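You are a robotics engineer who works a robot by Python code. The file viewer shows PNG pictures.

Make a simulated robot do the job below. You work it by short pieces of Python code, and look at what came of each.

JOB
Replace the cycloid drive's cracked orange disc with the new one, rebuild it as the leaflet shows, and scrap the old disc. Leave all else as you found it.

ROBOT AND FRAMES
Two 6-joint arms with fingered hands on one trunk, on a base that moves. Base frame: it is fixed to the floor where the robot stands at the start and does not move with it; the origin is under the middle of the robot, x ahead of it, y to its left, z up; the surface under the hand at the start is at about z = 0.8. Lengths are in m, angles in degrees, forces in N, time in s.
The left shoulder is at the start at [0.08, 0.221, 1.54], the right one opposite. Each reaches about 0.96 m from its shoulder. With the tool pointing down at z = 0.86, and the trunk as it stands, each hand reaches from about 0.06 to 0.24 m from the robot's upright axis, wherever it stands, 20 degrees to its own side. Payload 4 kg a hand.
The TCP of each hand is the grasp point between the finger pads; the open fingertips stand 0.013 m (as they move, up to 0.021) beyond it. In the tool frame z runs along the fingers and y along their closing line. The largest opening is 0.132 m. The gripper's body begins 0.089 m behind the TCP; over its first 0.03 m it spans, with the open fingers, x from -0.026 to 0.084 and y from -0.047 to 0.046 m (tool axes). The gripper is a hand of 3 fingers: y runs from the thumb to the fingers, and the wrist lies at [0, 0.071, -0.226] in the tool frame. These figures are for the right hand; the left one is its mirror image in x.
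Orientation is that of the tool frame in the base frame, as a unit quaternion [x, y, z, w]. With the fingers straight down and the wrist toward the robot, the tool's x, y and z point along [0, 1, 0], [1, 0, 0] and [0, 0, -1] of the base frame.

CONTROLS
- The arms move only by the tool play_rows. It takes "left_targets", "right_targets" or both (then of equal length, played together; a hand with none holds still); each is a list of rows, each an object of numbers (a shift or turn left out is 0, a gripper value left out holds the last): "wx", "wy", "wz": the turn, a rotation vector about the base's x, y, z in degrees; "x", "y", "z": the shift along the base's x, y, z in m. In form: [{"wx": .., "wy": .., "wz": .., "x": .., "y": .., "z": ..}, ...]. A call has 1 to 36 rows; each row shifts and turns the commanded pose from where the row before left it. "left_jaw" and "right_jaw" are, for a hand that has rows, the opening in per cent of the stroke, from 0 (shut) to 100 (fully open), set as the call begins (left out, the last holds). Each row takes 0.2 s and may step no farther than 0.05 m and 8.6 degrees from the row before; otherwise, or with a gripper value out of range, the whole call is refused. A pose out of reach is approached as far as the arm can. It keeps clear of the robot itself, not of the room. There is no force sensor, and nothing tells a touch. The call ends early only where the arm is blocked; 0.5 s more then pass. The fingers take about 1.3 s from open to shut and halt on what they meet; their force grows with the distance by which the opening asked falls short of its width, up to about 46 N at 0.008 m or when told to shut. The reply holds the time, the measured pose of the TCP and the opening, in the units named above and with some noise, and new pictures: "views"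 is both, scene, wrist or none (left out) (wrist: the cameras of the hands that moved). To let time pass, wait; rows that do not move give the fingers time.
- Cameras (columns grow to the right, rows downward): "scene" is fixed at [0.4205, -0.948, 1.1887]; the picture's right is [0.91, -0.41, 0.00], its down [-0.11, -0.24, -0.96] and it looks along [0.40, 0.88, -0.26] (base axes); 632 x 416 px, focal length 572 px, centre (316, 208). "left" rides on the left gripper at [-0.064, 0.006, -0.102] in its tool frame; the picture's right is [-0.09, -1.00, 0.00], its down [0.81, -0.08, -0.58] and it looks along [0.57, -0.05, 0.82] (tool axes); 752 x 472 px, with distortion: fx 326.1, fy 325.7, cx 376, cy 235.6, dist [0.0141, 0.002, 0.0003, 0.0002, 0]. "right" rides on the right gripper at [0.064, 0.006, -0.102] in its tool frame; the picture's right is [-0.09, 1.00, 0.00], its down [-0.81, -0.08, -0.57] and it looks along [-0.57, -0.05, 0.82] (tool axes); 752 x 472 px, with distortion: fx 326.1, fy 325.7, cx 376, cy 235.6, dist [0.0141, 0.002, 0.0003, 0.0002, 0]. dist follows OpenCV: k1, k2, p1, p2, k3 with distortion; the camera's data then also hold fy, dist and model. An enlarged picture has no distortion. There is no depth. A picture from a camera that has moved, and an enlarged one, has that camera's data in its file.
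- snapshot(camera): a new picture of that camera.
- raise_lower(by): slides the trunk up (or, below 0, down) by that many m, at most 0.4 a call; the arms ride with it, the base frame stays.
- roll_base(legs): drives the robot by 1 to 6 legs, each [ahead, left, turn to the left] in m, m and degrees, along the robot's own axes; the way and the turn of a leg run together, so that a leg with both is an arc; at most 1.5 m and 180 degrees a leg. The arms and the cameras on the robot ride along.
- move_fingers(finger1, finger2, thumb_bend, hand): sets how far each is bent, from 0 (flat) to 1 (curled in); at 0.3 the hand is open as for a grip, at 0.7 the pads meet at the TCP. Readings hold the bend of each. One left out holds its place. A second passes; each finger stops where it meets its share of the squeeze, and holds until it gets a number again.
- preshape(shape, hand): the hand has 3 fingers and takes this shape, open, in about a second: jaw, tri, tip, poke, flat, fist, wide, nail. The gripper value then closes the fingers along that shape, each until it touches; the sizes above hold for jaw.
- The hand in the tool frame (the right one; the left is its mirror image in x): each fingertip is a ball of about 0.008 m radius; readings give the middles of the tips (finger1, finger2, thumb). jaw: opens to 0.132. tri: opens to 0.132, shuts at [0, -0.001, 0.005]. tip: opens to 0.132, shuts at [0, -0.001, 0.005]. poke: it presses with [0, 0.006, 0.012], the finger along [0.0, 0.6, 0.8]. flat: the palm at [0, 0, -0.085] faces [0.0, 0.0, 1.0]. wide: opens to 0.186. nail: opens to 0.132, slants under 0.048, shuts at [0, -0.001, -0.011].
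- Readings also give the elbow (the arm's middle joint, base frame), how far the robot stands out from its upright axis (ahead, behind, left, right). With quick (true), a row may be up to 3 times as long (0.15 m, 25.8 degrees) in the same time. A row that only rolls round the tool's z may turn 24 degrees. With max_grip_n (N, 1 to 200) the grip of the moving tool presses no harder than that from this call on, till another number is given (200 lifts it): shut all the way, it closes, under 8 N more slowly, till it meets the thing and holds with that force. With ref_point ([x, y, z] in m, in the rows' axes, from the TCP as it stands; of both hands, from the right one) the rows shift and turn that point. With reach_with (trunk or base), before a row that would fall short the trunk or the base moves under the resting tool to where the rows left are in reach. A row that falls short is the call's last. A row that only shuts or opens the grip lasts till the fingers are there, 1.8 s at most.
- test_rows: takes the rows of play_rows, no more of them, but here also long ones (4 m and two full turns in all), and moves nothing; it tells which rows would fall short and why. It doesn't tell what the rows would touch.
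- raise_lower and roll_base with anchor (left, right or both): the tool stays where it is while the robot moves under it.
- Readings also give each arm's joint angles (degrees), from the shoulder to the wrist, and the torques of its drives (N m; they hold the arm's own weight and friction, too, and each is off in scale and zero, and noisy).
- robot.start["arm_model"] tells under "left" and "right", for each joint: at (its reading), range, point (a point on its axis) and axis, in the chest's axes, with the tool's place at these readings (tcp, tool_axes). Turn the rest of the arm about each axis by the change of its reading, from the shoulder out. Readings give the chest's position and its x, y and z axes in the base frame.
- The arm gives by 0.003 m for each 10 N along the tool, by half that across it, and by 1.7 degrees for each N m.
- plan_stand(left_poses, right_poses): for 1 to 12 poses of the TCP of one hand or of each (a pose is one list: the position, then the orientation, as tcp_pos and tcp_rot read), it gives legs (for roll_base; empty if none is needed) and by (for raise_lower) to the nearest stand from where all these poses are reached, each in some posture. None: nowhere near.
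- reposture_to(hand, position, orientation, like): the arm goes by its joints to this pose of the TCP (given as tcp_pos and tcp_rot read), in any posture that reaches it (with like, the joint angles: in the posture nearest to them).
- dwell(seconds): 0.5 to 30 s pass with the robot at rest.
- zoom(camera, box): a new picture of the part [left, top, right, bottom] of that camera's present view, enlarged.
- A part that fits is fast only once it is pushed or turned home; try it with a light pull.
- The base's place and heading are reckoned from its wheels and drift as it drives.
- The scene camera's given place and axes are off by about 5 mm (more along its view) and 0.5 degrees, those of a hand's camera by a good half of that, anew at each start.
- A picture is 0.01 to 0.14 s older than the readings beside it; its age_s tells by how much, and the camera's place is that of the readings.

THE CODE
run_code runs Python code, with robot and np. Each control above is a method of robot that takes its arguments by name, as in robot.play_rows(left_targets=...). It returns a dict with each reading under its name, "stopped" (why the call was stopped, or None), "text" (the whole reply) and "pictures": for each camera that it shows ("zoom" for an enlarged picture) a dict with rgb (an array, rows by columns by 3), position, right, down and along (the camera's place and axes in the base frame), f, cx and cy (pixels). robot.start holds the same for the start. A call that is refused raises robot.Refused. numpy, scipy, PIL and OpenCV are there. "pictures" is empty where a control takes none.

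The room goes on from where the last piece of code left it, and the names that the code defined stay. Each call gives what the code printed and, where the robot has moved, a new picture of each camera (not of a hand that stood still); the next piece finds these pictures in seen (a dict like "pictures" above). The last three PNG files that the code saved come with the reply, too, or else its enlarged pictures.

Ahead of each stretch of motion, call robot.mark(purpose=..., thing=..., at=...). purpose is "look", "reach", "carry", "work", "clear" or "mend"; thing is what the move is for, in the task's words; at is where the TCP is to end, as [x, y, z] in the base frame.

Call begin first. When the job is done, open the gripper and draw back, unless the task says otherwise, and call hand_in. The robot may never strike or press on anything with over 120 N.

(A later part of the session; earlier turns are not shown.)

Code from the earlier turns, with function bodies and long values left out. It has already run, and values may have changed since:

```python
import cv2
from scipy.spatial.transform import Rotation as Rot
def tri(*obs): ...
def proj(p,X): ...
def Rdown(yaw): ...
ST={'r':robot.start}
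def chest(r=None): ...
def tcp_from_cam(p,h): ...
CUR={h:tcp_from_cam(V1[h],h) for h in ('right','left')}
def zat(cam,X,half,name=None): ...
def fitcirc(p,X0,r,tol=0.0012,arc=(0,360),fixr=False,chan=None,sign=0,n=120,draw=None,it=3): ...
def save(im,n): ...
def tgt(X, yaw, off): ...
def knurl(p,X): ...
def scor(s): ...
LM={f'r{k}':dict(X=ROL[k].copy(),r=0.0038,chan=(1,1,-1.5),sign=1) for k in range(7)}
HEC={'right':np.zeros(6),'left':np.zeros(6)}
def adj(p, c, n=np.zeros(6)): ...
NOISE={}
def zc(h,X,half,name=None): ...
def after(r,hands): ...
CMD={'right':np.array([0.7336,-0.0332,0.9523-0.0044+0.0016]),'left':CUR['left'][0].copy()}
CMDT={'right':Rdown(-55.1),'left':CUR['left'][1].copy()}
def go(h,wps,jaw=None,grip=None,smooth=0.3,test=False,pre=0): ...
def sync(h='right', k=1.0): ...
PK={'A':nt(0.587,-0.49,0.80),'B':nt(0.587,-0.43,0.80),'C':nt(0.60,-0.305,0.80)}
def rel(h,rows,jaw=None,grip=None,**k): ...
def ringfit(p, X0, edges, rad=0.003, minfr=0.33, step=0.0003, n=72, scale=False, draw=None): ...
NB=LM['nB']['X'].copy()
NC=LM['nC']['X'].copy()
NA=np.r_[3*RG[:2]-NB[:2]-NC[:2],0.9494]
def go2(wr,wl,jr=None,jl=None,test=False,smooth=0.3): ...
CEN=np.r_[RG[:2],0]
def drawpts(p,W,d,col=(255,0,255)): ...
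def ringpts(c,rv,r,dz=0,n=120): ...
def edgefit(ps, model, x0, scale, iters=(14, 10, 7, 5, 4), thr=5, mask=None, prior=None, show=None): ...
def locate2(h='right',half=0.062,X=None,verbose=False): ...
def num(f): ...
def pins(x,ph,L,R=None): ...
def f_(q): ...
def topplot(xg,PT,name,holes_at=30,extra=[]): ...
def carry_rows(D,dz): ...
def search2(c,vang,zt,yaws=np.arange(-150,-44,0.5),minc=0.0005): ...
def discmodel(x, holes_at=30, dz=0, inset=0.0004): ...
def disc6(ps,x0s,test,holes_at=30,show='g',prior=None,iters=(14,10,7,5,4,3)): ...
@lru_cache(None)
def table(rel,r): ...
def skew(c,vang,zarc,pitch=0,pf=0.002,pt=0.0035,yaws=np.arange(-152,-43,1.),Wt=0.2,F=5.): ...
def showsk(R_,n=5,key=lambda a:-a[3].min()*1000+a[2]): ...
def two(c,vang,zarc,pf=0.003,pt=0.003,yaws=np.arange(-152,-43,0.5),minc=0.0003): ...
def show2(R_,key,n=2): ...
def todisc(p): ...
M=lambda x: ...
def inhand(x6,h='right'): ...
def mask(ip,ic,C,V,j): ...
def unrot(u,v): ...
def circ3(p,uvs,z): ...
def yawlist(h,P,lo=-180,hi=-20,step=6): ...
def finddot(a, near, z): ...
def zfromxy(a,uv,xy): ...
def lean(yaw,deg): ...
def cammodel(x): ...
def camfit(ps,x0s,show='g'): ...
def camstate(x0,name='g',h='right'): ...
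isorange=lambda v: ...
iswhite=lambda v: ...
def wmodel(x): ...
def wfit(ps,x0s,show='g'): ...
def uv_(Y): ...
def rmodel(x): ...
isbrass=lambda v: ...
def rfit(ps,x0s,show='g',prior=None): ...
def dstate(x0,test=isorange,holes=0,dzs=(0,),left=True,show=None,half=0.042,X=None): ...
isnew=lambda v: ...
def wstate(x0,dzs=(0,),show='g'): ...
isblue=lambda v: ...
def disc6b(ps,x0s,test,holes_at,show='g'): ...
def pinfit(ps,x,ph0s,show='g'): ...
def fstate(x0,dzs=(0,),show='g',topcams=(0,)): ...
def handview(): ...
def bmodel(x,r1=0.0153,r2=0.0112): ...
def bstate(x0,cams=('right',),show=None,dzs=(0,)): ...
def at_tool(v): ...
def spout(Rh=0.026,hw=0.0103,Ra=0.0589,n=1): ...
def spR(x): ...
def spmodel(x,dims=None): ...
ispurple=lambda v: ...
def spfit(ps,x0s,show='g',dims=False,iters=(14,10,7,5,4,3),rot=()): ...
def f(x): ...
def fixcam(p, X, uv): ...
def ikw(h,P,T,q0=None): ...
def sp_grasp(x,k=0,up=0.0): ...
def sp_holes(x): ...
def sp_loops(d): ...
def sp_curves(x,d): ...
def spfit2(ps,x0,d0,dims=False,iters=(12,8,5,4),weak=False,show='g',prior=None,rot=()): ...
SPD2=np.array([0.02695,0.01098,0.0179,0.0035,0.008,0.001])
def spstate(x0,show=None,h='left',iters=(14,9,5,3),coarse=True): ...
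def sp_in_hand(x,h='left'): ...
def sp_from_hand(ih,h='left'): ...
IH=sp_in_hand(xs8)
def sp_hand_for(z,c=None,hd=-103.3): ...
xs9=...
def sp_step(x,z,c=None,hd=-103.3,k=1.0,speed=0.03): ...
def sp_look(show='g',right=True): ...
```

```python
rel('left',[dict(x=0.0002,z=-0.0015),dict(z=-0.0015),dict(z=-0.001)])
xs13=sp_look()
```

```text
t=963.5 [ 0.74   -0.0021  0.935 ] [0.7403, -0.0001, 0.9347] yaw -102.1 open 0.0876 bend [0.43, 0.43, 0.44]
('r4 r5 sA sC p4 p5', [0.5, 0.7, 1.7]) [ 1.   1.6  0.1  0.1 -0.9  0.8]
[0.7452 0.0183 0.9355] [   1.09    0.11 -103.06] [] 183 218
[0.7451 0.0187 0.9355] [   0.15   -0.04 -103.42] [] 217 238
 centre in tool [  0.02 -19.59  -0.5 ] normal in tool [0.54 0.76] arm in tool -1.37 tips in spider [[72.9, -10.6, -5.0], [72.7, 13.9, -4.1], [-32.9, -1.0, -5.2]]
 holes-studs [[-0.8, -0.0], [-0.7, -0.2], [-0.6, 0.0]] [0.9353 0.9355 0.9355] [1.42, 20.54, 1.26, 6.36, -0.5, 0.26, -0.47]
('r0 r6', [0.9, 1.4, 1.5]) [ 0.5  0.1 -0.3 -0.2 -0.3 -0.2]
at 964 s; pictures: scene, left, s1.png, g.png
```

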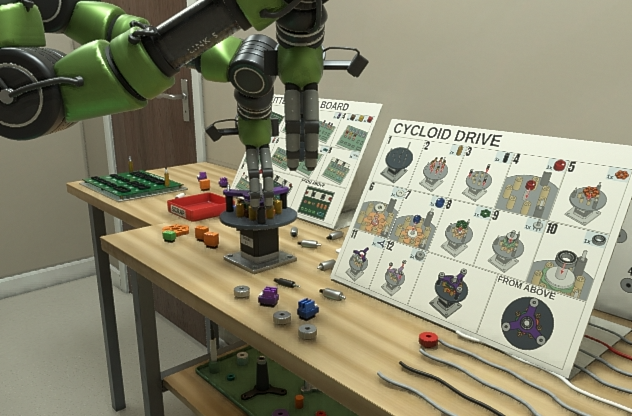

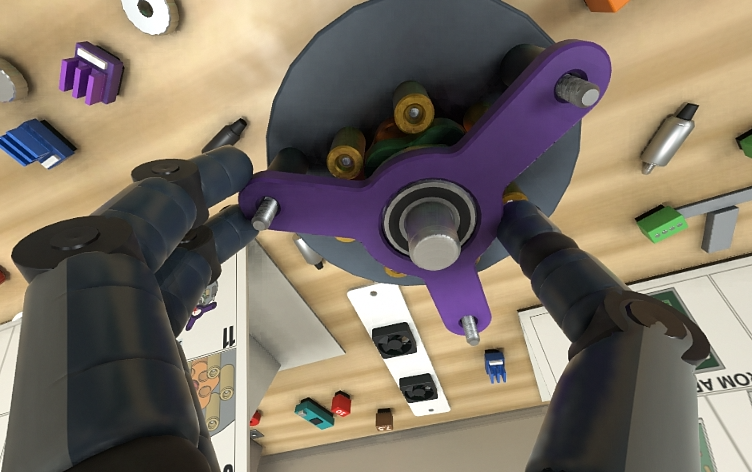

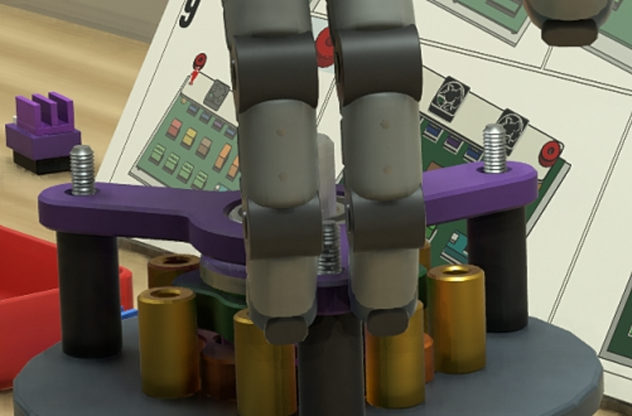

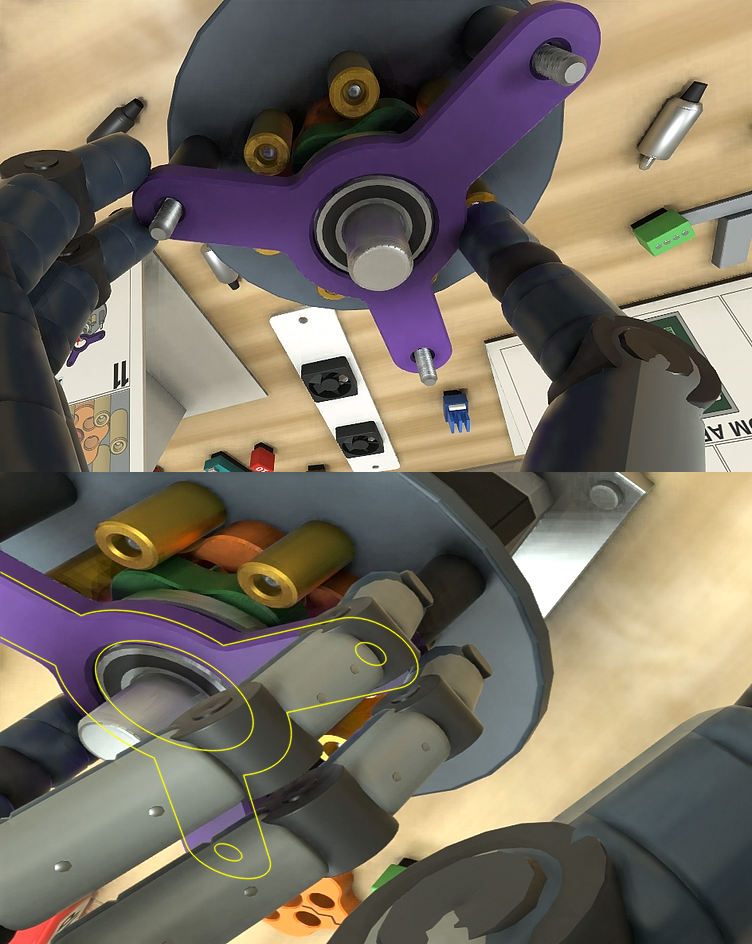

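```python
c,C=chest()
def yrange(h,P,dz,y0=-100):
    q0,e=ikw(h,np.array(P)-[0,0,dz],Rdown(y0),[-10,15,0,80,28,-85,110] if h=='right' else [-40,40,0,45,-35,-95,-70]);out=[]
    for sg in (-1,1):
        q=q0;y=y0
        while abs(y-y0)<300:
            q,e=ikw(h,np.array(P)-[0,0,dz],Rdown(y+sg*2),q)
            if e>0.3 or abs(q[5])>113.5 or abs(q[6])>170.5 or q[3]<22: break
            y+=sg*2
        out.append((y,np.round(q).astype(int).tolist()))
    return out
for dz in (0,0.04,0.06,0.08):
    for nm,N in (('A',NA),('B',NB),('C',NC)):
        print(dz,nm,yrange('right',np.r_[N[:2],0.950],dz))
    print(dz,[(k,[a[0] for a in yrange('right',np.r_[PK[k][:2],0.813],dz)]) for k in 'ABC'])
print(ST['r']['text'].split('trunk travel')[1][:40])
```

```text
0 A [(-158, [-1, 0, 0, 105, 5, -65, 172]), (-62, [6, 14, 0, 87, 40, -114, 78])]
0 B [(-152, [-7, 13, 0, 88, 5, -62, 172]), (-42, [-2, 32, 0, 59, 34, -114, 62])]
0 C [(-144, [-14, 1, 0, 104, 6, -65, 171]), (-48, [-7, 16, 0, 85, 40, -114, 77])]
0 [('A', [-194, 154]), ('B', [-186, -44]), ('C', [-170, -36])]
0.04 A [(-158, [-1, -1, 0, 99, 5, -59, 171]), (-52, [5, 16, 0, 78, 36, -114, 65])]
0.04 B [(-152, [-7, 13, 0, 82, 6, -55, 171]), (-20, [-4, 39, 0, 42, 23, -114, 36])]
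0.04 C [(-146, [-14, 0, 0, 98, 5, -58, 172]), (-38, [-8, 17, 0, 76, 35, -114, 64])]
0.04 [('A', [-194, 154]), ('B', [-188, 162]), ('C', [-170, 178])]
0.06 A [(-158, [-1, -1, 0, 95, 6, -55, 171]), (-46, [5, 17, 0, 73, 33, -114, 58])]
0.06 B [(-152, [-7, 13, 0, 78, 6, -52, 171]), (10, [-7, 47, 0, 22, 5, -109, 7])]
0.06 C [(-146, [-14, 0, 0, 94, 5, -55, 172]), (-32, [-8, 19, 0, 71, 33, -114, 57])]
0.06 [('A', [-194, -56]), ('B', [-188, 162]), ('C', [-170, 178])]
0.08 A [(-158, [-1, 0, 0, 92, 6, -52, 171]), (-40, [4, 19, 0, 67, 30, -114, 51])]
0.08 B [(-154, [-7, 14, 0, 74, 5, -48, 172]), (-20, [-4, 46, 0, 21, 21, -101, 31])]
0.08 C [(-146, [-14, 1, 0, 91, 5, -52, 172]), (-24, [-9, 20, 0, 65, 28, -114, 48])]
0.08 [('A', [-194, -82]), ('B', [-188, -26]), ('C', [-172, 178])]
 left (down, up): [-0.752, 0.088]
robot
at 964 s; pictures: none, as the robot has not moved
```

```python
robot.mark(purpose='clear',thing='purple spider',at=[0.741,-0.001,1.005])
rel('left',[{},{},{}],jaw=0.104)
print(ST['r']['left_fingertips'])
r=robot.raise_lower(by=0.07,anchor='right')
CMD['left']=CMD['left']+[0,0,0.07]
after(r,['right','left']);print(r['stopped'],r['chest position'])
locate2('right');print(ST['loc'],np.round(NOISE['right']*1e3,1))
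locate2('left');print(ST['loc'],np.round(NOISE['left']*1e3,1))
xs14=spstate(np.r_[0.7453,0.0187,0.9355,0,0,np.radians(-103.3)],show=None)
a=zc('right',np.r_[CEN[:2],0.93],0.07);b=zc('left',np.r_[CEN[:2],0.93],0.07)
save(np.vstack([a['rgb'],b['rgb']]),'g')
s_=zat('scene',np.r_[CEN[:2],0.92],0.05);save(s_['rgb'],'s1')
```

```text
t=965.1 [ 0.7399 -0.0021  0.9345] [0.7403, -0.0001, 0.9342] yaw -102.1 open 0.1036 bend [0.38, 0.38, 0.39]
[[-0.0118, 0.0601, 0.0054], [0.0117, 0.0596, 0.0054], [-0.0007, -0.0607, 0.0041]]
  t=966.8 [ 0.7129 -0.2651  1.0498] [0.7131, -0.2649, 1.0515] yaw -111.4 open 0.0406 bend [0.58, 0.58, 0.58]
  t=966.8 [ 0.7389 -0.0007  1.0039] [0.7411, 0.0001, 1.0026] yaw -102.2 open 0.1036 bend [0.38, 0.38, 0.39]
None [0.1786, 0.0548, 1.5694]
('r0 r4 r6 sA sC', [0.7, 0.9, 4.6]) [-0.1  0.8 -0.1  0.3  0.1 -0.2]
('r0 r2 r4 r5 r6 sA sC p0 p2 p4 p5', [1.2, 6.0, 9.2]) [ 2.1  0.5  0.2 -0.5 -0.3  0.8]
[0.7452 0.0186 0.9355] [   0.36    0.15 -103.43] [] 167 208
[0.7451 0.0187 0.9355] [   0.08   -0.01 -103.47] [] 219 246
 centre in tool [ -0.53 -20.15  68.37] normal in tool [0.55 0.83] arm in tool -1.35 tips in spider [[79.6, -10.0, 64.0], [78.5, 13.5, 64.2], [-41.4, -1.8, 63.7]]
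at 967 s; pictures: scene, left, g.png, s1.png
```

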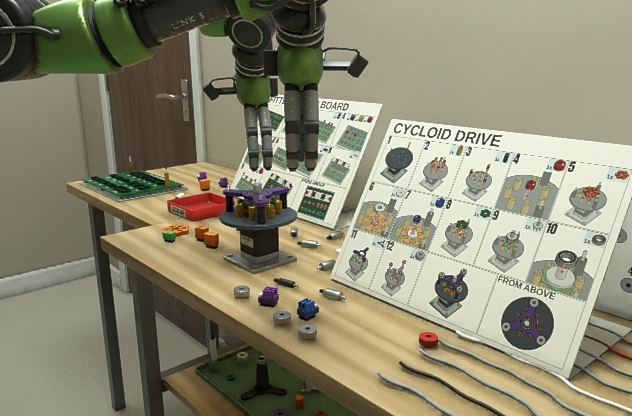

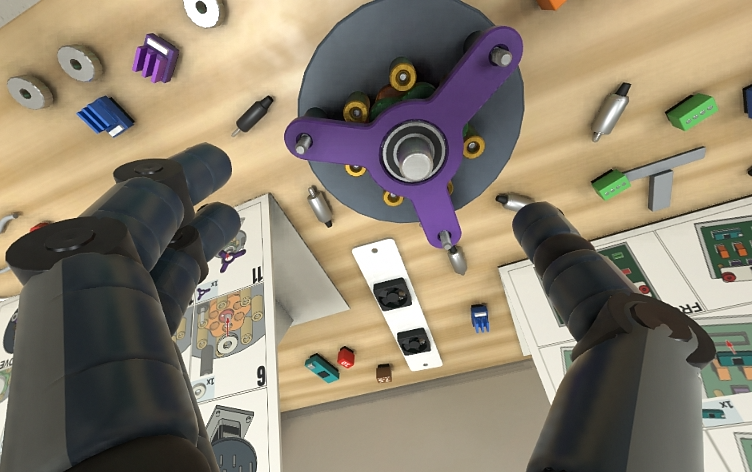

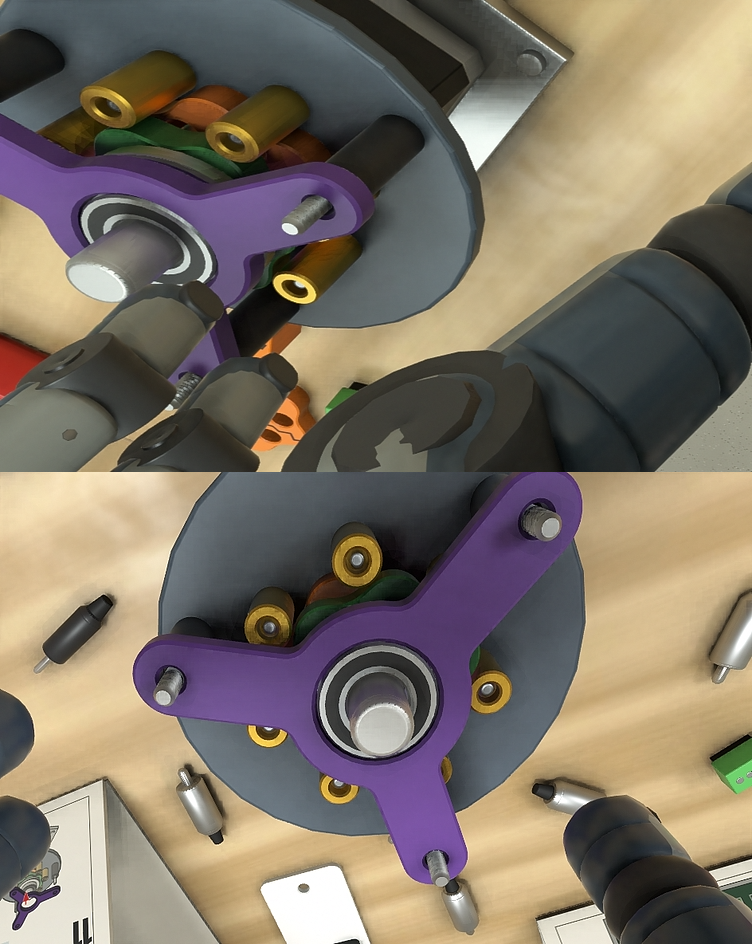

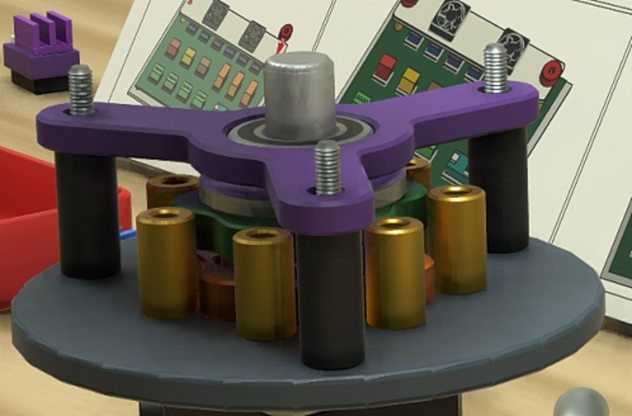

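```python
q=robot.zoom(camera='scene',box=[335,228,485,327])['pictures']['zoom'];save(q['rgb'],'s1')
q=zc('right',(PK['A']+PK['B'])/2+[-0.01,0.05,0],0.075);save(q['rgb'],'g')
q=zat('scene',(PK['A']+PK['B'])/2,0.03);save(q['rgb'],'s2')
print(LM.keys(),LM['sA'],LM['r0'])
```

```text
dict_keys(['r0', 'r1', 'r2', 'r3', 'r4', 'r5', 'r6', 'brg', 'nB', 'nC', 'sA', 'sB', 'sC', 'p0', 'p1', 'p2', 'p3', 'p4', 'p5', 'p6']) {'X': array([ 0.7322, -0.0387,  0.9465]), 'edges': [(0.00199, -1, (0.6, 0.6, 0.6))], 'minfr': 0.55} {'X': array([0.7793, 0.0053, 0.9188]), 'r': 0.0038, 'chan': (1, 1, -1.5), 'sign': 1, 'edges': [(0.00393, 1, (0.7, 0.7, -0.6)), (0.00636, -1, (0.7, 0.7, -0.6))], 'sig': 0.0003}
at 967 s; pictures: s1.png, g.png, s2.png
```

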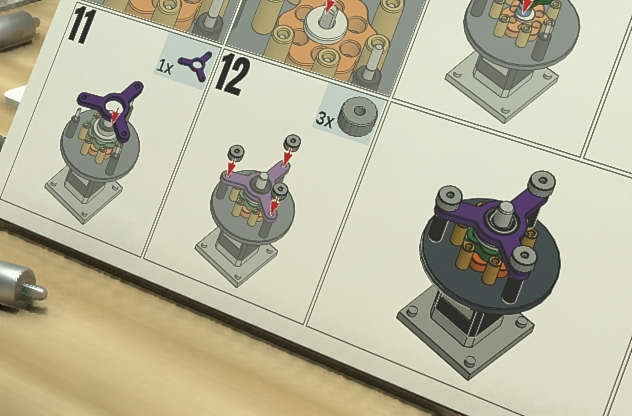

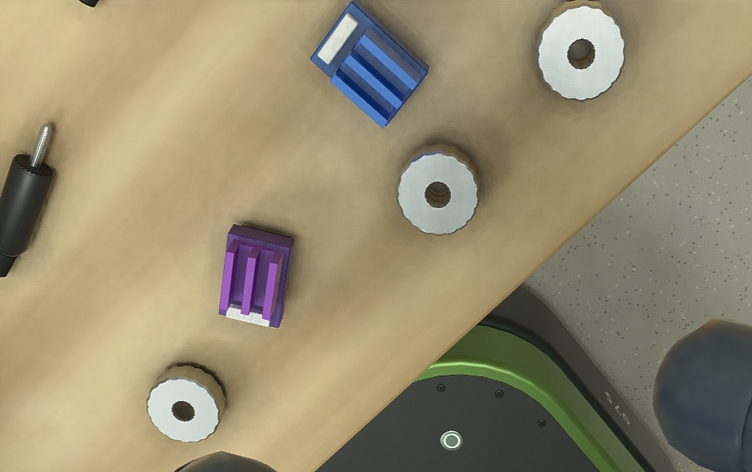

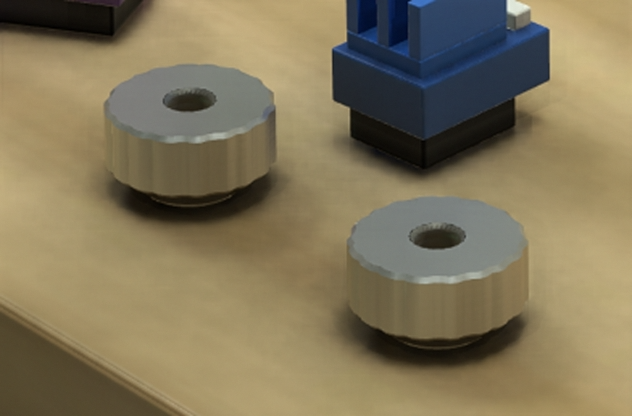

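```python
def nutfit(p,X0,tol=0.003):
    X,r_,e,fr=fitcirc(p,X0,0.0117,tol=tol,it=4,chan=(0,0,1),sign=-1)
    X2,r2,e2,fr2=fitcirc(p,X,0.004,tol=0.0009,chan=(1,1,1),sign=1)
    return X2,np.round([r_*1e3,fr,r2*1e3,fr2,np.linalg.norm(X2-X)*1e3],2)
NP={}
for k in 'ABC':
    p=zc('right',PK[k],0.025);NP[k],q=nutfit(p,PK[k]);print(k,NP[k],q)
SPX=xs14.copy();SPX[3:5]=0
GA=tgt([NP['A'][0],NP['A'][1],0.8142],-85,[0,0.0012,0])
sync('right');sync('left')
wr=[(GA+[0,0,0.07],-85,0.2),(GA+[0,0,0.03],-85,0.08)]
wl=[(np.array([0.636,0.26,1.0]),-145,0.2)]
go2(wr,wl,test=True)
```

```text
A [ 0.7062 -0.2926  0.814 ] [12.23  0.78  4.06  1.    0.08]
B [ 0.6899 -0.2366  0.814 ] [12.21  0.78  4.06  1.    0.1 ]
C [ 0.6647 -0.1209  0.814 ] [12.22  0.74  4.07  1.    0.1 ]
9 ['every row is in reach', 'left fingertips at the last pose, as now bent (base frame): [[0.579, 0.235, 0.994], [0.593, 0.216, 0.994], [0.685, 0.295, 0.996]]']
at 967 s; pictures: scene, 3335_zoom.png, 3337_zoom.png, 3339_zoom.png
```

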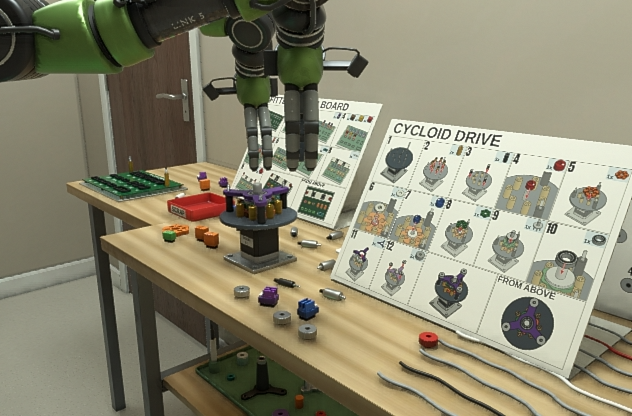

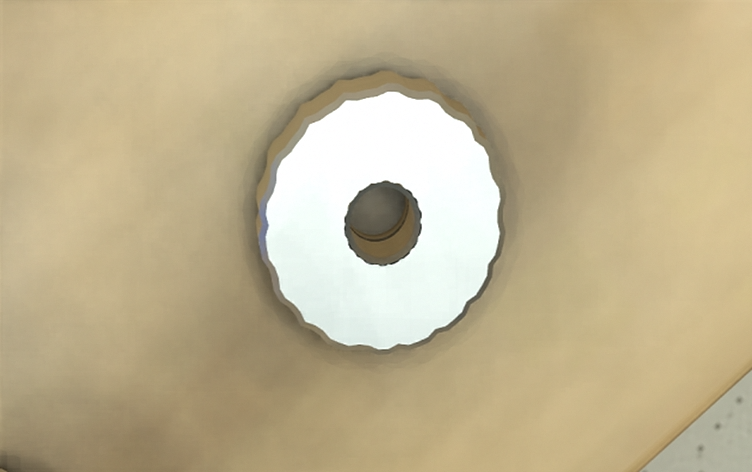

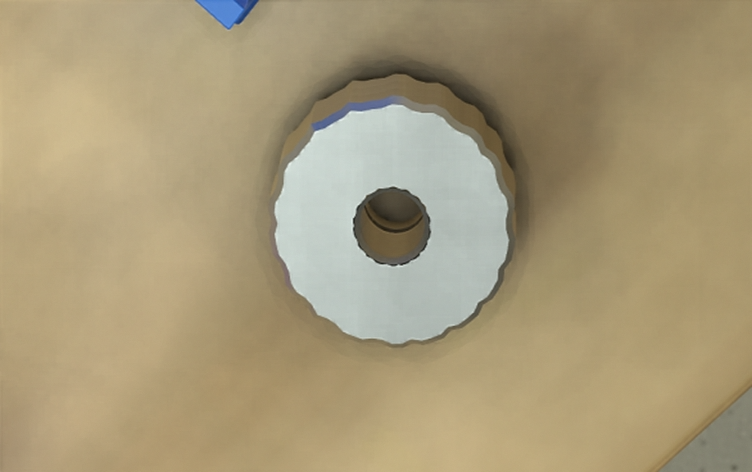

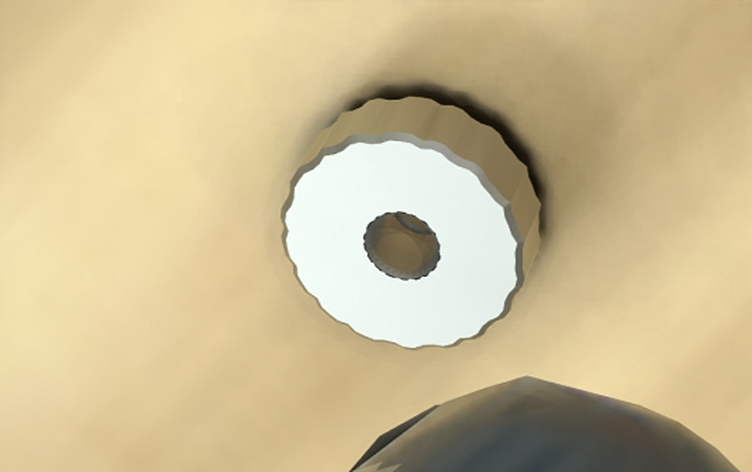

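```python
robot.mark(purpose='reach',thing='thumb nut 1',at=[float(v) for v in GA])
go2(wr,wl,jr=0.036)
def nut_seen(X0,h='right'):
    p=zc(h,X0,0.022);X,q=nutfit(p,X0);P0,T0=CUR[h]
    print(' nut',np.round(X,5),q,'in tool',np.round(T0.T@(X-P0)*1e3,2),'tilt',np.round(np.degrees(T0[:2,2]),2));return X,p
X,p=nut_seen(NP['A']);print(CMD['right'],GA)
```

```text
t=970.0 [ 0.7063 -0.2914  0.8443] [0.7061, -0.2917, 0.8451] yaw -84.8 open 0.0356 bend [0.59, 0.59, 0.59]
  t=970.0 [0.6355 0.2585 1.001 ] [0.6366, 0.2591, 1.0003] yaw -144.9 open 0.1036 bend [0.38, 0.38, 0.39]
 nut [ 0.7057 -0.2936  0.814 ] [12.92  0.67  4.1   0.86  0.3 ] in tool [-0.97  2.19 30.34] tilt [0.23 0.15]
[ 0.7061 -0.2914  0.8442] [ 0.7061 -0.2914  0.8142]
at 970 s; pictures: scene, right, left, 3344_zoom.png
```

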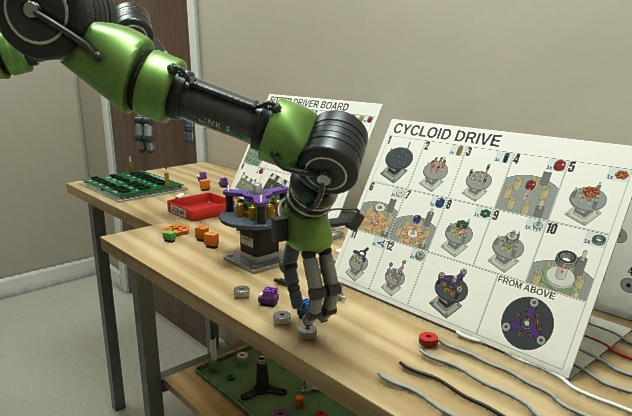

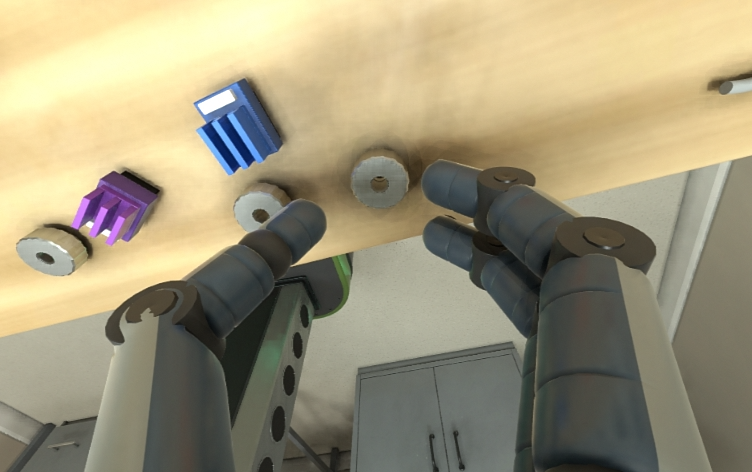

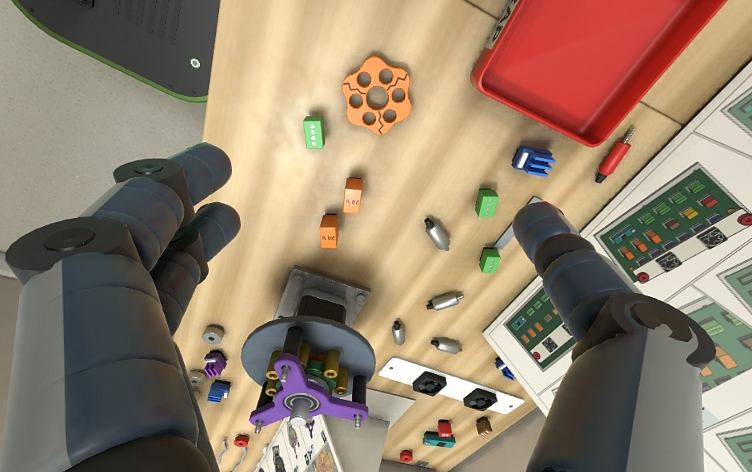

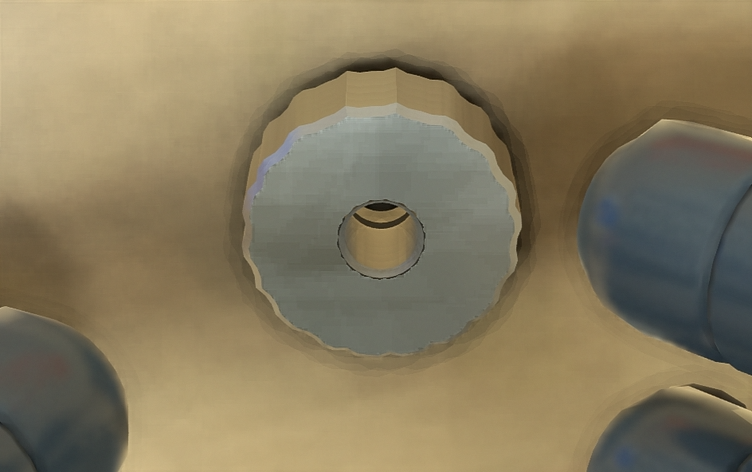

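```python
P0,T0=CUR['right'];d=X-T0@np.array([0,0.001,0.0002])-P0
go('right',[(CMD['right']+d,None,0.05)])
X,p=nut_seen(NP['A'])
s_=zat('scene',NP['A'],0.03);save(s_['rgb'],'s1');save(p['rgb'],'g')
print(ST['r']['right_fingertips'],ST['r']['right_joint torques'])
```

```text
t=971.3 [ 0.7048 -0.293   0.8165] [0.7062, -0.292, 0.8166] yaw -84.9 open 0.0356 bend [0.59, 0.59, 0.59]
 nut [ 0.7043 -0.2944  0.814 ] [13.11  0.64  4.19  0.9   0.38] in tool [-0.63  1.35  2.49] tilt [0.27 0.15]
[[0.0119, 0.0262, 0.0047], [-0.0122, 0.0266, 0.0051], [0.0002, -0.0273, 0.0046]] [0.34, 20.99, -0.37, 4.05, 0.11, -0.67, -0.07]
at 971 s; pictures: scene, right, s1.png, g.png
```

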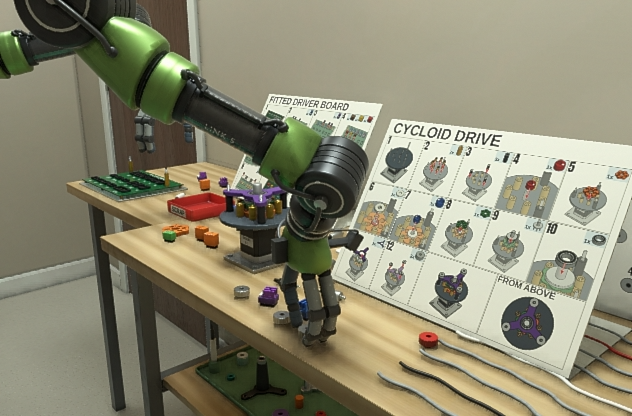

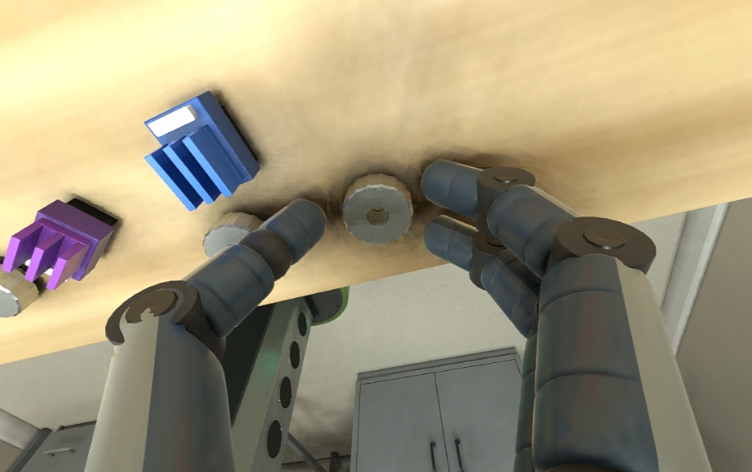

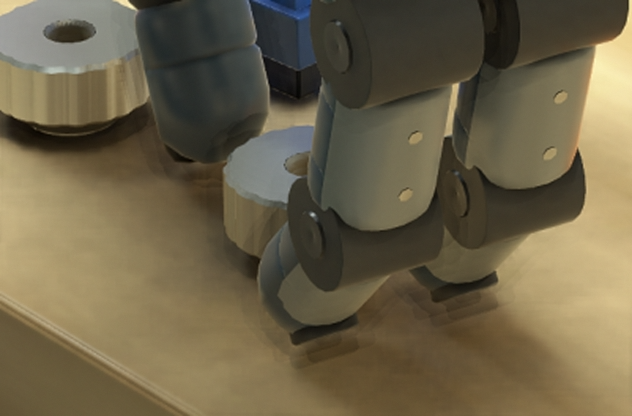

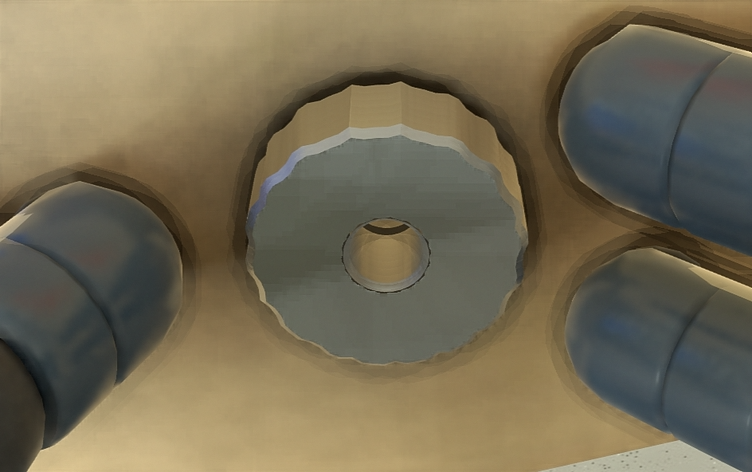

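```python
rel('right',[dict(z=-0.0015),{},{}],jaw=0.0,grip=6)
def nut_held(h='right',name='g'):
    P0,T0=CUR[h];p=zc(h,P0+T0@np.array([0,0.001,0]),0.022)
    s=ringfit(p,P0+T0@np.array([0,0.001,0]),[(0.00406,0,None)],0.003,minfr=0.4,step=0.0002,scale=True)
    X=s[0];o=T0.T@(p['position']-P0);v=T0.T@(X-P0)-o;t=-o[0]/v[0];Y=o+v*t
    im=p['rgb'].copy();drawpts(p,ringpts(X,[0,0],0.00406*s[1]),im);drawpts(p,ringpts(X,[0,0],0.0122*s[1]),im)
    if name: save(im,name)
    print(' nut in tool (x=0)',np.round(Y*1e3,2),'scale',round(s[1]*t,3),round(s[2],2),ST['r'][h+'_fingertips'],ST['r'][h+'_joint torques'])
    return Y
Y=nut_held()
s_=zat('scene',NP['A'],0.03);save(s_['rgb'],'s1')
```

```text
t=972.5 [ 0.7046 -0.2913  0.8141] [0.706, -0.2921, 0.8145] yaw -84.9 open 0.0181 bend [0.64, 0.65, 0.64]
 nut in tool (x=0) [ 0.    1.4  -0.51] scale 0.983 0.75 [[0.0125, 0.018, 0.0052], [-0.0116, 0.0164, 0.005], [0.0006, -0.0184, 0.0039]] [0.06, 19.85, -0.39, 3.41, -0.19, -0.27, 0.01]
at 973 s; pictures: scene, right, g.png, s1.png
```

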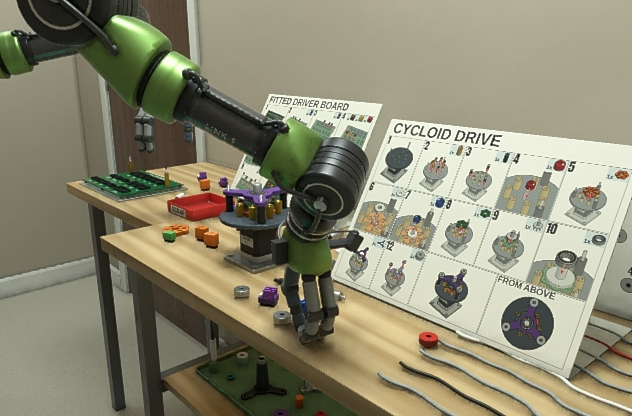

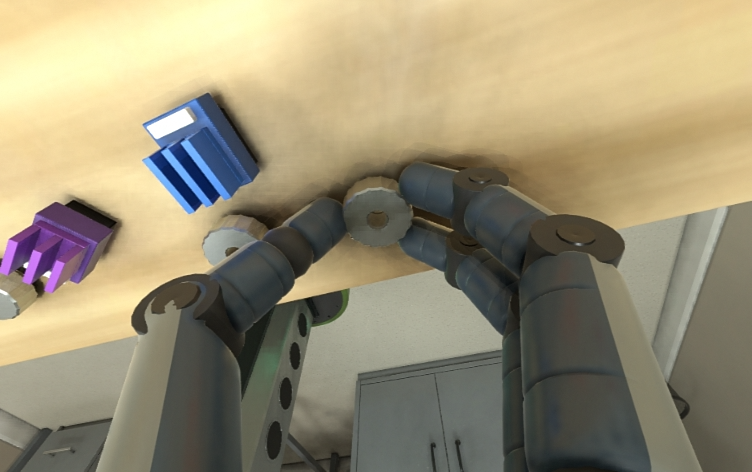

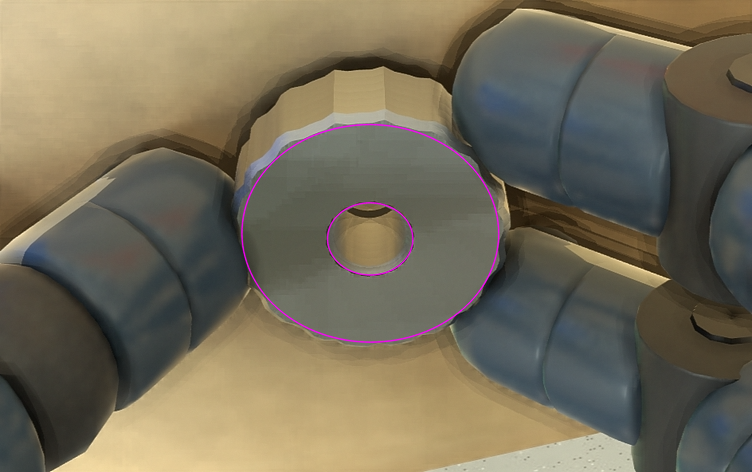

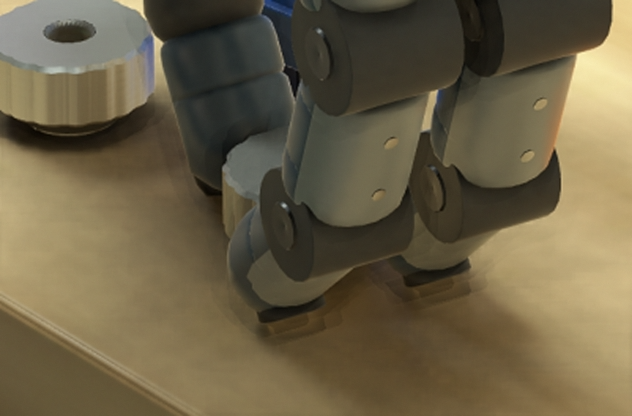

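```python
def nut_carry(N,Y,yaw,via):
    G=tgt([N[0],N[1],0.9645],yaw,Y)
    robot.mark(purpose='carry',thing='thumb nut',at=[float(v) for v in G-[0,0,0.0115]])
    wps=[(CMD['right']+[0,0,0.04],None,0.08)]+via+[(G+[0,0,0.008],yaw,0.12),(G,yaw,0.04)]
    t=go('right',wps,test=True,smooth=0.4)
    if 'short' not in t: go('right',wps,smooth=0.4)
    else: print(t)
nut_carry(NA,Y,-52,[(np.array([0.72,-0.14,0.975]),-62,0.18)])
Y=nut_held()
locate2('right');print(ST['loc'],np.round(NOISE['right']*1e3,1),CUR['right'][0],CMD['right'])
s_=zat('scene',NA,0.03);save(s_['rgb'],'s1')
b=zc('left',NA,0.03);save(np.ascontiguousarray(np.rot90(b['rgb'],2)),'l1')
```

```text
16 every row is in reach
  t=976.4 [ 0.7314 -0.0371  0.964 ] [0.7329, -0.0377, 0.9646] yaw -51.8 open 0.0192 bend [0.64, 0.66, 0.64]
 nut in tool (x=0) [ 0.    1.81 -0.3 ] scale 1.005 0.89 [[0.0128, 0.0168, 0.0049], [-0.0116, 0.0164, 0.005], [0.0006, -0.0184, 0.0039]] [0.33, 19.55, -0.53, 4.94, 0.23, -0.51, 0.06]
('r0 r4 r6 sC p0 p4 p6', [2.1, 2.3, 2.3]) [0.3 0.4 0.5 0.3 0.1 2.5] [ 0.7318 -0.0368  0.9645] [ 0.7314 -0.0375  0.964 ]
at 976 s; pictures: scene, right, g.png, s1.png, l1.png
```

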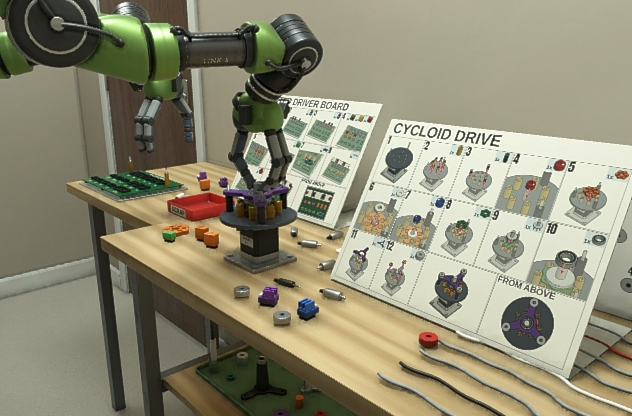

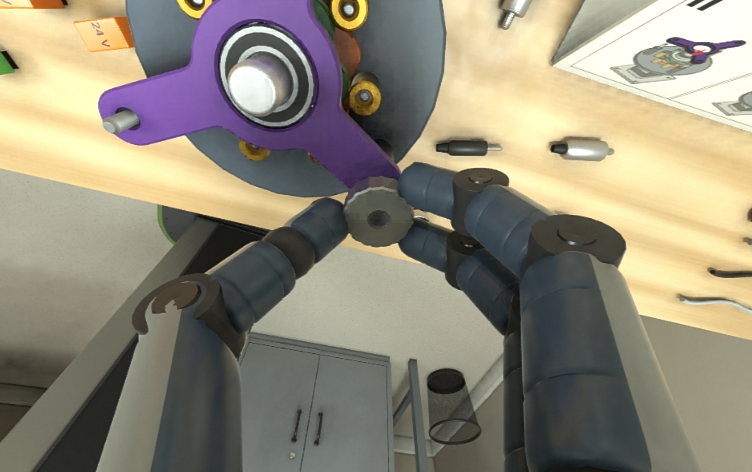

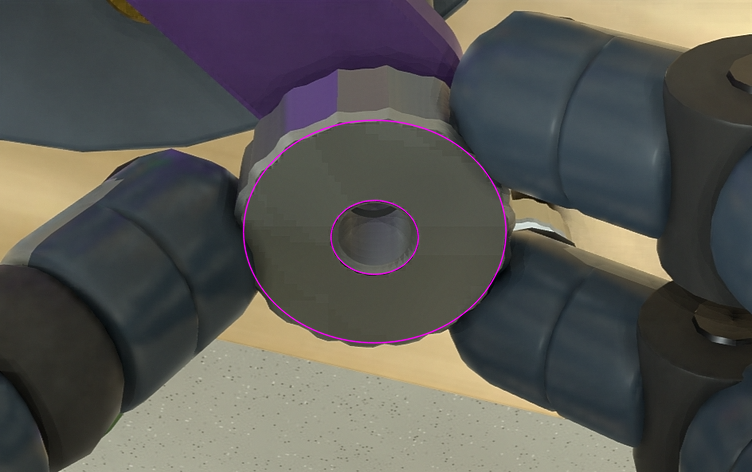

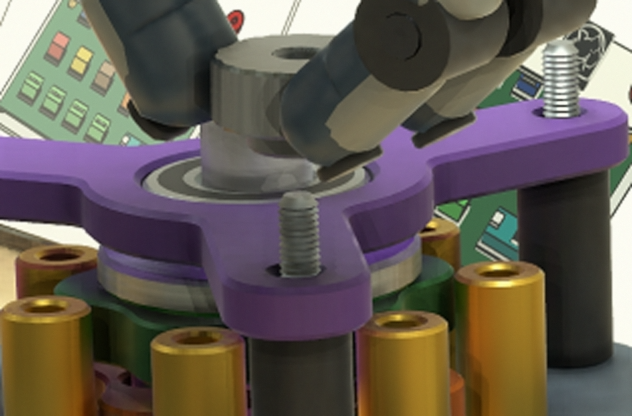

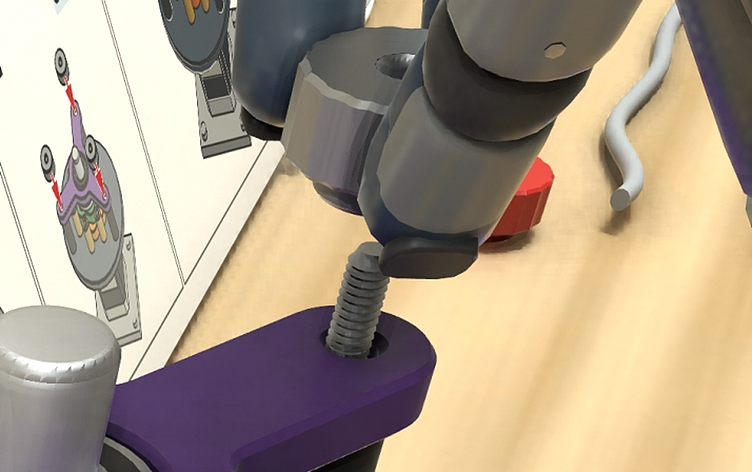

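```python
SA=LM['sA']['X'];print(SA,LM['sB']['X'],LM['sC']['X'])
P0,T0=CUR['right'];Xn=P0+T0@Y;print('nut by hand',Xn)
s_=zat('scene',np.r_[NA[:2],0.953],0.018);q=scor(s_);im=q['rgb'].copy()
for X_,r_ in ((SA,0.002),(Xn,0.004),(Xn,0.0122),(np.r_[SA[:2],0.9355],0.0045)): drawpts(q,ringpts(X_,[0,0],r_),im)
save(cv2.resize(im,None,fx=1.5,fy=1.5),'s1');print(proj(q,[SA,Xn]))
locate2('left');print(ST['loc'],NOISE['left'])
b=zc('left',np.r_[NA[:2],0.953],0.022);im=b['rgb'].copy()
for X_,r_ in ((SA,0.002),(Xn,0.004),(Xn,0.0122),(np.r_[SA[:2],0.9355],0.0045)): drawpts(b,ringpts(X_,[0,0],r_),im)
save(im,'l1');print(proj(b,[SA,Xn]))
```

```text
[ 0.7322 -0.0387  0.9465] [0.8024 0.0357 0.9465] [0.7028 0.0593 0.9464]
nut by hand [ 0.7329 -0.0382  0.9648]
[[285.7177 235.4813]
 [285.544   68.0266]]
('r1 r2 r4 r5 sA sC', [0.5, 1.1, 9.9]) [-0.0006  0.     -0.0004 -0.0002  0.0004 -0.0008]
[[393.8415 168.4421]
 [343.0282 385.8885]]
at 976 s; pictures: s1.png, l1.png
```

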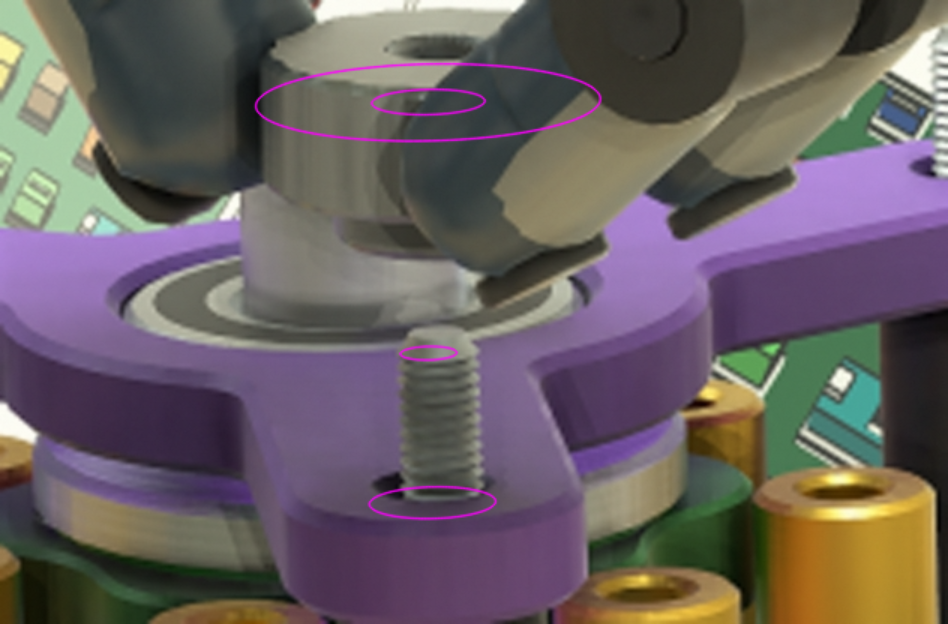

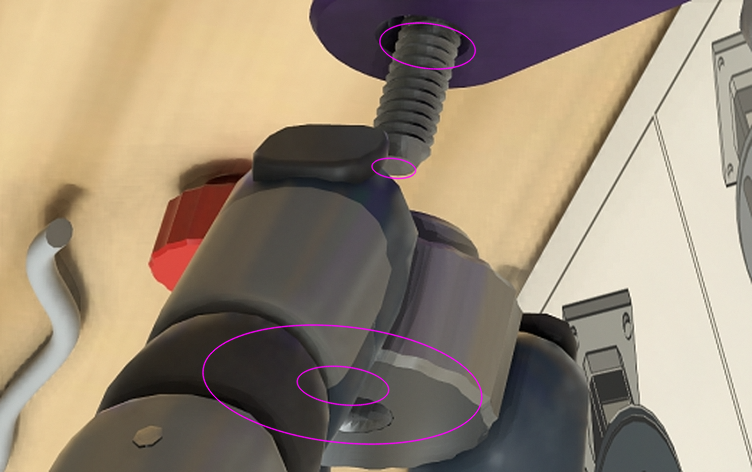

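```python
def locate3(h='right',X=None,half=0.06,show=None,iters=(10,7,5,3)):
    p=zat(h,np.r_[SPX[:3]] if X is None else X,half);n0=NOISE[h].copy();q=adj(p,HEC[h],np.zeros(6));o=q['position']
    CS=sp_curves(SPX,SPD2);LP=sp_loops(SPD2);R_=spR(SPX)
    def M(n):
        R=Rot.from_rotvec(n[3:]).as_matrix();return [o+(C_-o-n[:3])@R for C_ in CS]
    def mask(ip,ic,C,V,j):
        O,N,ok=LP[ic//3];Nw=np.c_[N,0*N[:,0]]@R_.T;v=o-C;v/=np.linalg.norm(v,axis=1)[:,None]
        a=(v*Nw).sum(1);b=v@R_[:,2];n=len(j);k=V.shape[1]
        a_=V[np.arange(n),np.clip(j-10,0,k-1)];b_=V[np.arange(n),np.clip(j+10,0,k-1)]
        sil=ispurple(a_)^ispurple(b_);lvl=ic%3
        m=[(a+b<0)&sil,(a+b>=0)&(a<0)&sil,(a>0)&(a<b)&sil][lvl]
        if ic>=6 or (ic>=3 and lvl==2): m&=False
        return m&ok
    n,k,N_=edgefit([q],M,n0,[.001]*6,iters=iters,thr=2,mask=mask,prior=lambda n:0.7*n/np.r_[[.0012]*3,[.002]*3])
    NOISE[h]=n;CUR[h]=tcp_from_cam(adj(p,np.zeros(6),n),h);ST['loc']=('spider',k,N_)
    q=adj(p,HEC[h],n)
    if show:
        im=np.clip(q['rgb']*1.3,0,255).astype(np.uint8)
        for C_ in CS[1::3]: drawpts(q,C_,im,(255,255,0))
        for k in ('sA','sB','sC'): drawpts(q,ringpts(LM[k]['X'],[0,0],0.002),im)
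        for k in range(7): drawpts(q,ringpts(LM['r%d'%k]['X'],[0,0],0.00393),im)
        save(im,show)
    return q
locate3('right',X=(SPX[:3]+NA)/2,show='g');print(ST['loc'],np.round(NOISE['right']*1e3,2),CUR['right'][0])
P0,T0=CUR['right'];p=zc('right',P0,0.022);s=ringfit(p,P0+T0@Y,[(0.00406,0,None)],0.003,minfr=0.4,step=0.0002,scale=True)
qs_=adj(q,np.zeros(6),fixcam(q,SA,(438/1.5,333/1.5)));qb=adj(b,np.zeros(6),fixcam(b,SA,(395,169)))
o1=(p,*proj(p,s[0])[0]);o2=(qs_,438/1.5,47/1.5);o3=(qb,348,415)
print(tri(o1,o2,o3),tri(o1,o2),tri(o1,o3),tri(o2,o3))
Xn=tri(o1,o2,o3)[0];print(T0.T@(Xn-P0))
```

```text
('spider', 94, 103) [-0.17  0.34  0.76 -0.37 -0.18  0.92] [ 0.7313 -0.0369  0.9648]
(array([ 0.7335, -0.0375,  0.9671]), [0.0001, 0.0002, 0.0002]) (array([ 0.7333, -0.0376,  0.9671]), [0.0002, 0.0002]) (array([ 0.7336, -0.0375,  0.9671]), [0.0001, 0.0001]) (array([ 0.7334, -0.0371,  0.9671]), [0.0001, 0.0001])
[ 0.0013  0.0018 -0.0024]
at 976 s; pictures: g.png
```

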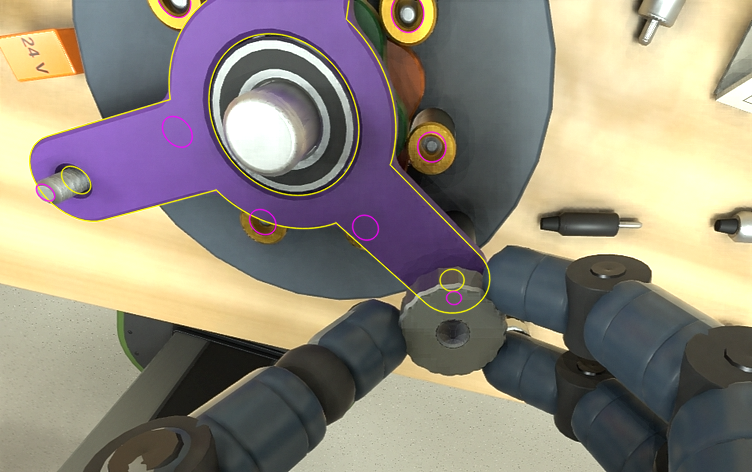

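```python
SKEY={'A':'sA','B':'sB','C':'sC'}
NSC=fixcam(q,SA,(438/1.5,333/1.5));NLC=fixcam(b,SA,(395,169))
def nut_top(k,Yt,show=True,zguess=None):
    S=LM[SKEY[k]]['X']
    locate3('right',X=(SPX[:3]+S)/2)
    P0,T0=CUR['right'];X0=P0+T0@Yt
    if zguess is not None: X0=np.r_[S[:2],zguess]
    p=zc('right',X0,0.022);s=ringfit(p,X0,[(0.00406,0,None)],0.003,minfr=0.35,step=0.0002,scale=True)
    o=p['position'];d=s[0]-o
    Xz=s[0];t=(S[:2]-o[:2])@d[:2]/(d[:2]@d[:2]);Xa=o+d*t
    try: kn=knurl(p,Xz)
    except Exception: kn=None
    print(' ',ST['loc'],'TCP',np.round(P0,5),'at z %.4f off'%Xz[2],np.round((Xz-S)[:2]*1e3,2),'| on axis z %.5f side %.2f'%(Xa[2],np.linalg.norm((Xa-S)[:2])*1e3),'in tool',np.round(T0.T@(Xa-P0)*1e3,2),'knurl',kn,ST['r']['right_joint torques'])
    if show:
        s_=adj(scor(zat('scene',np.r_[S[:2],0.950],0.018)),np.zeros(6),NSC);b_=adj(zc('left',np.r_[S[:2],0.950],0.022),np.zeros(6),NLC);ims=[]
        for v in (s_,b_,p):
            im=np.clip(v['rgb']*1.2,0,255).astype(np.uint8)
            for X_,r_ in ((Xz,0.00406),(Xz,0.0122)): drawpts(v,ringpts(X_,[0,0],r_),im)
            im=cv2.resize(im,(752,472));ims.append(np.rot90(im,2) if v is b_ else im)
        save(np.vstack(ims),'g')
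    return Xz,Xa
YT=T0.T@(Xn-P0)
d=np.r_[(SA-Xn)[:2],-0.0056]
go('right',[(CMD['right']+d,None,0.02)])
Xz,Xa=nut_top('A',YT)
```

```text
t=977.6 [ 0.7295 -0.0371  0.9592] [0.7309, -0.0391, 0.9605] yaw -51.8 open 0.0192 bend [0.64, 0.66, 0.64]
  ('spider', 91, 99) TCP [ 0.73   -0.0375  0.9598] at z 0.9622 off [-0.1   0.52] | on axis z 0.96186 side 0.49 in tool [ 1.09  1.87 -2.05] knurl (np.int64(18), 7.85, 0.132) [-0.53, 17.93, -0.44, 5.66, 0.19, -0.47, 0.03]
at 978 s; pictures: scene, right, g.png
```

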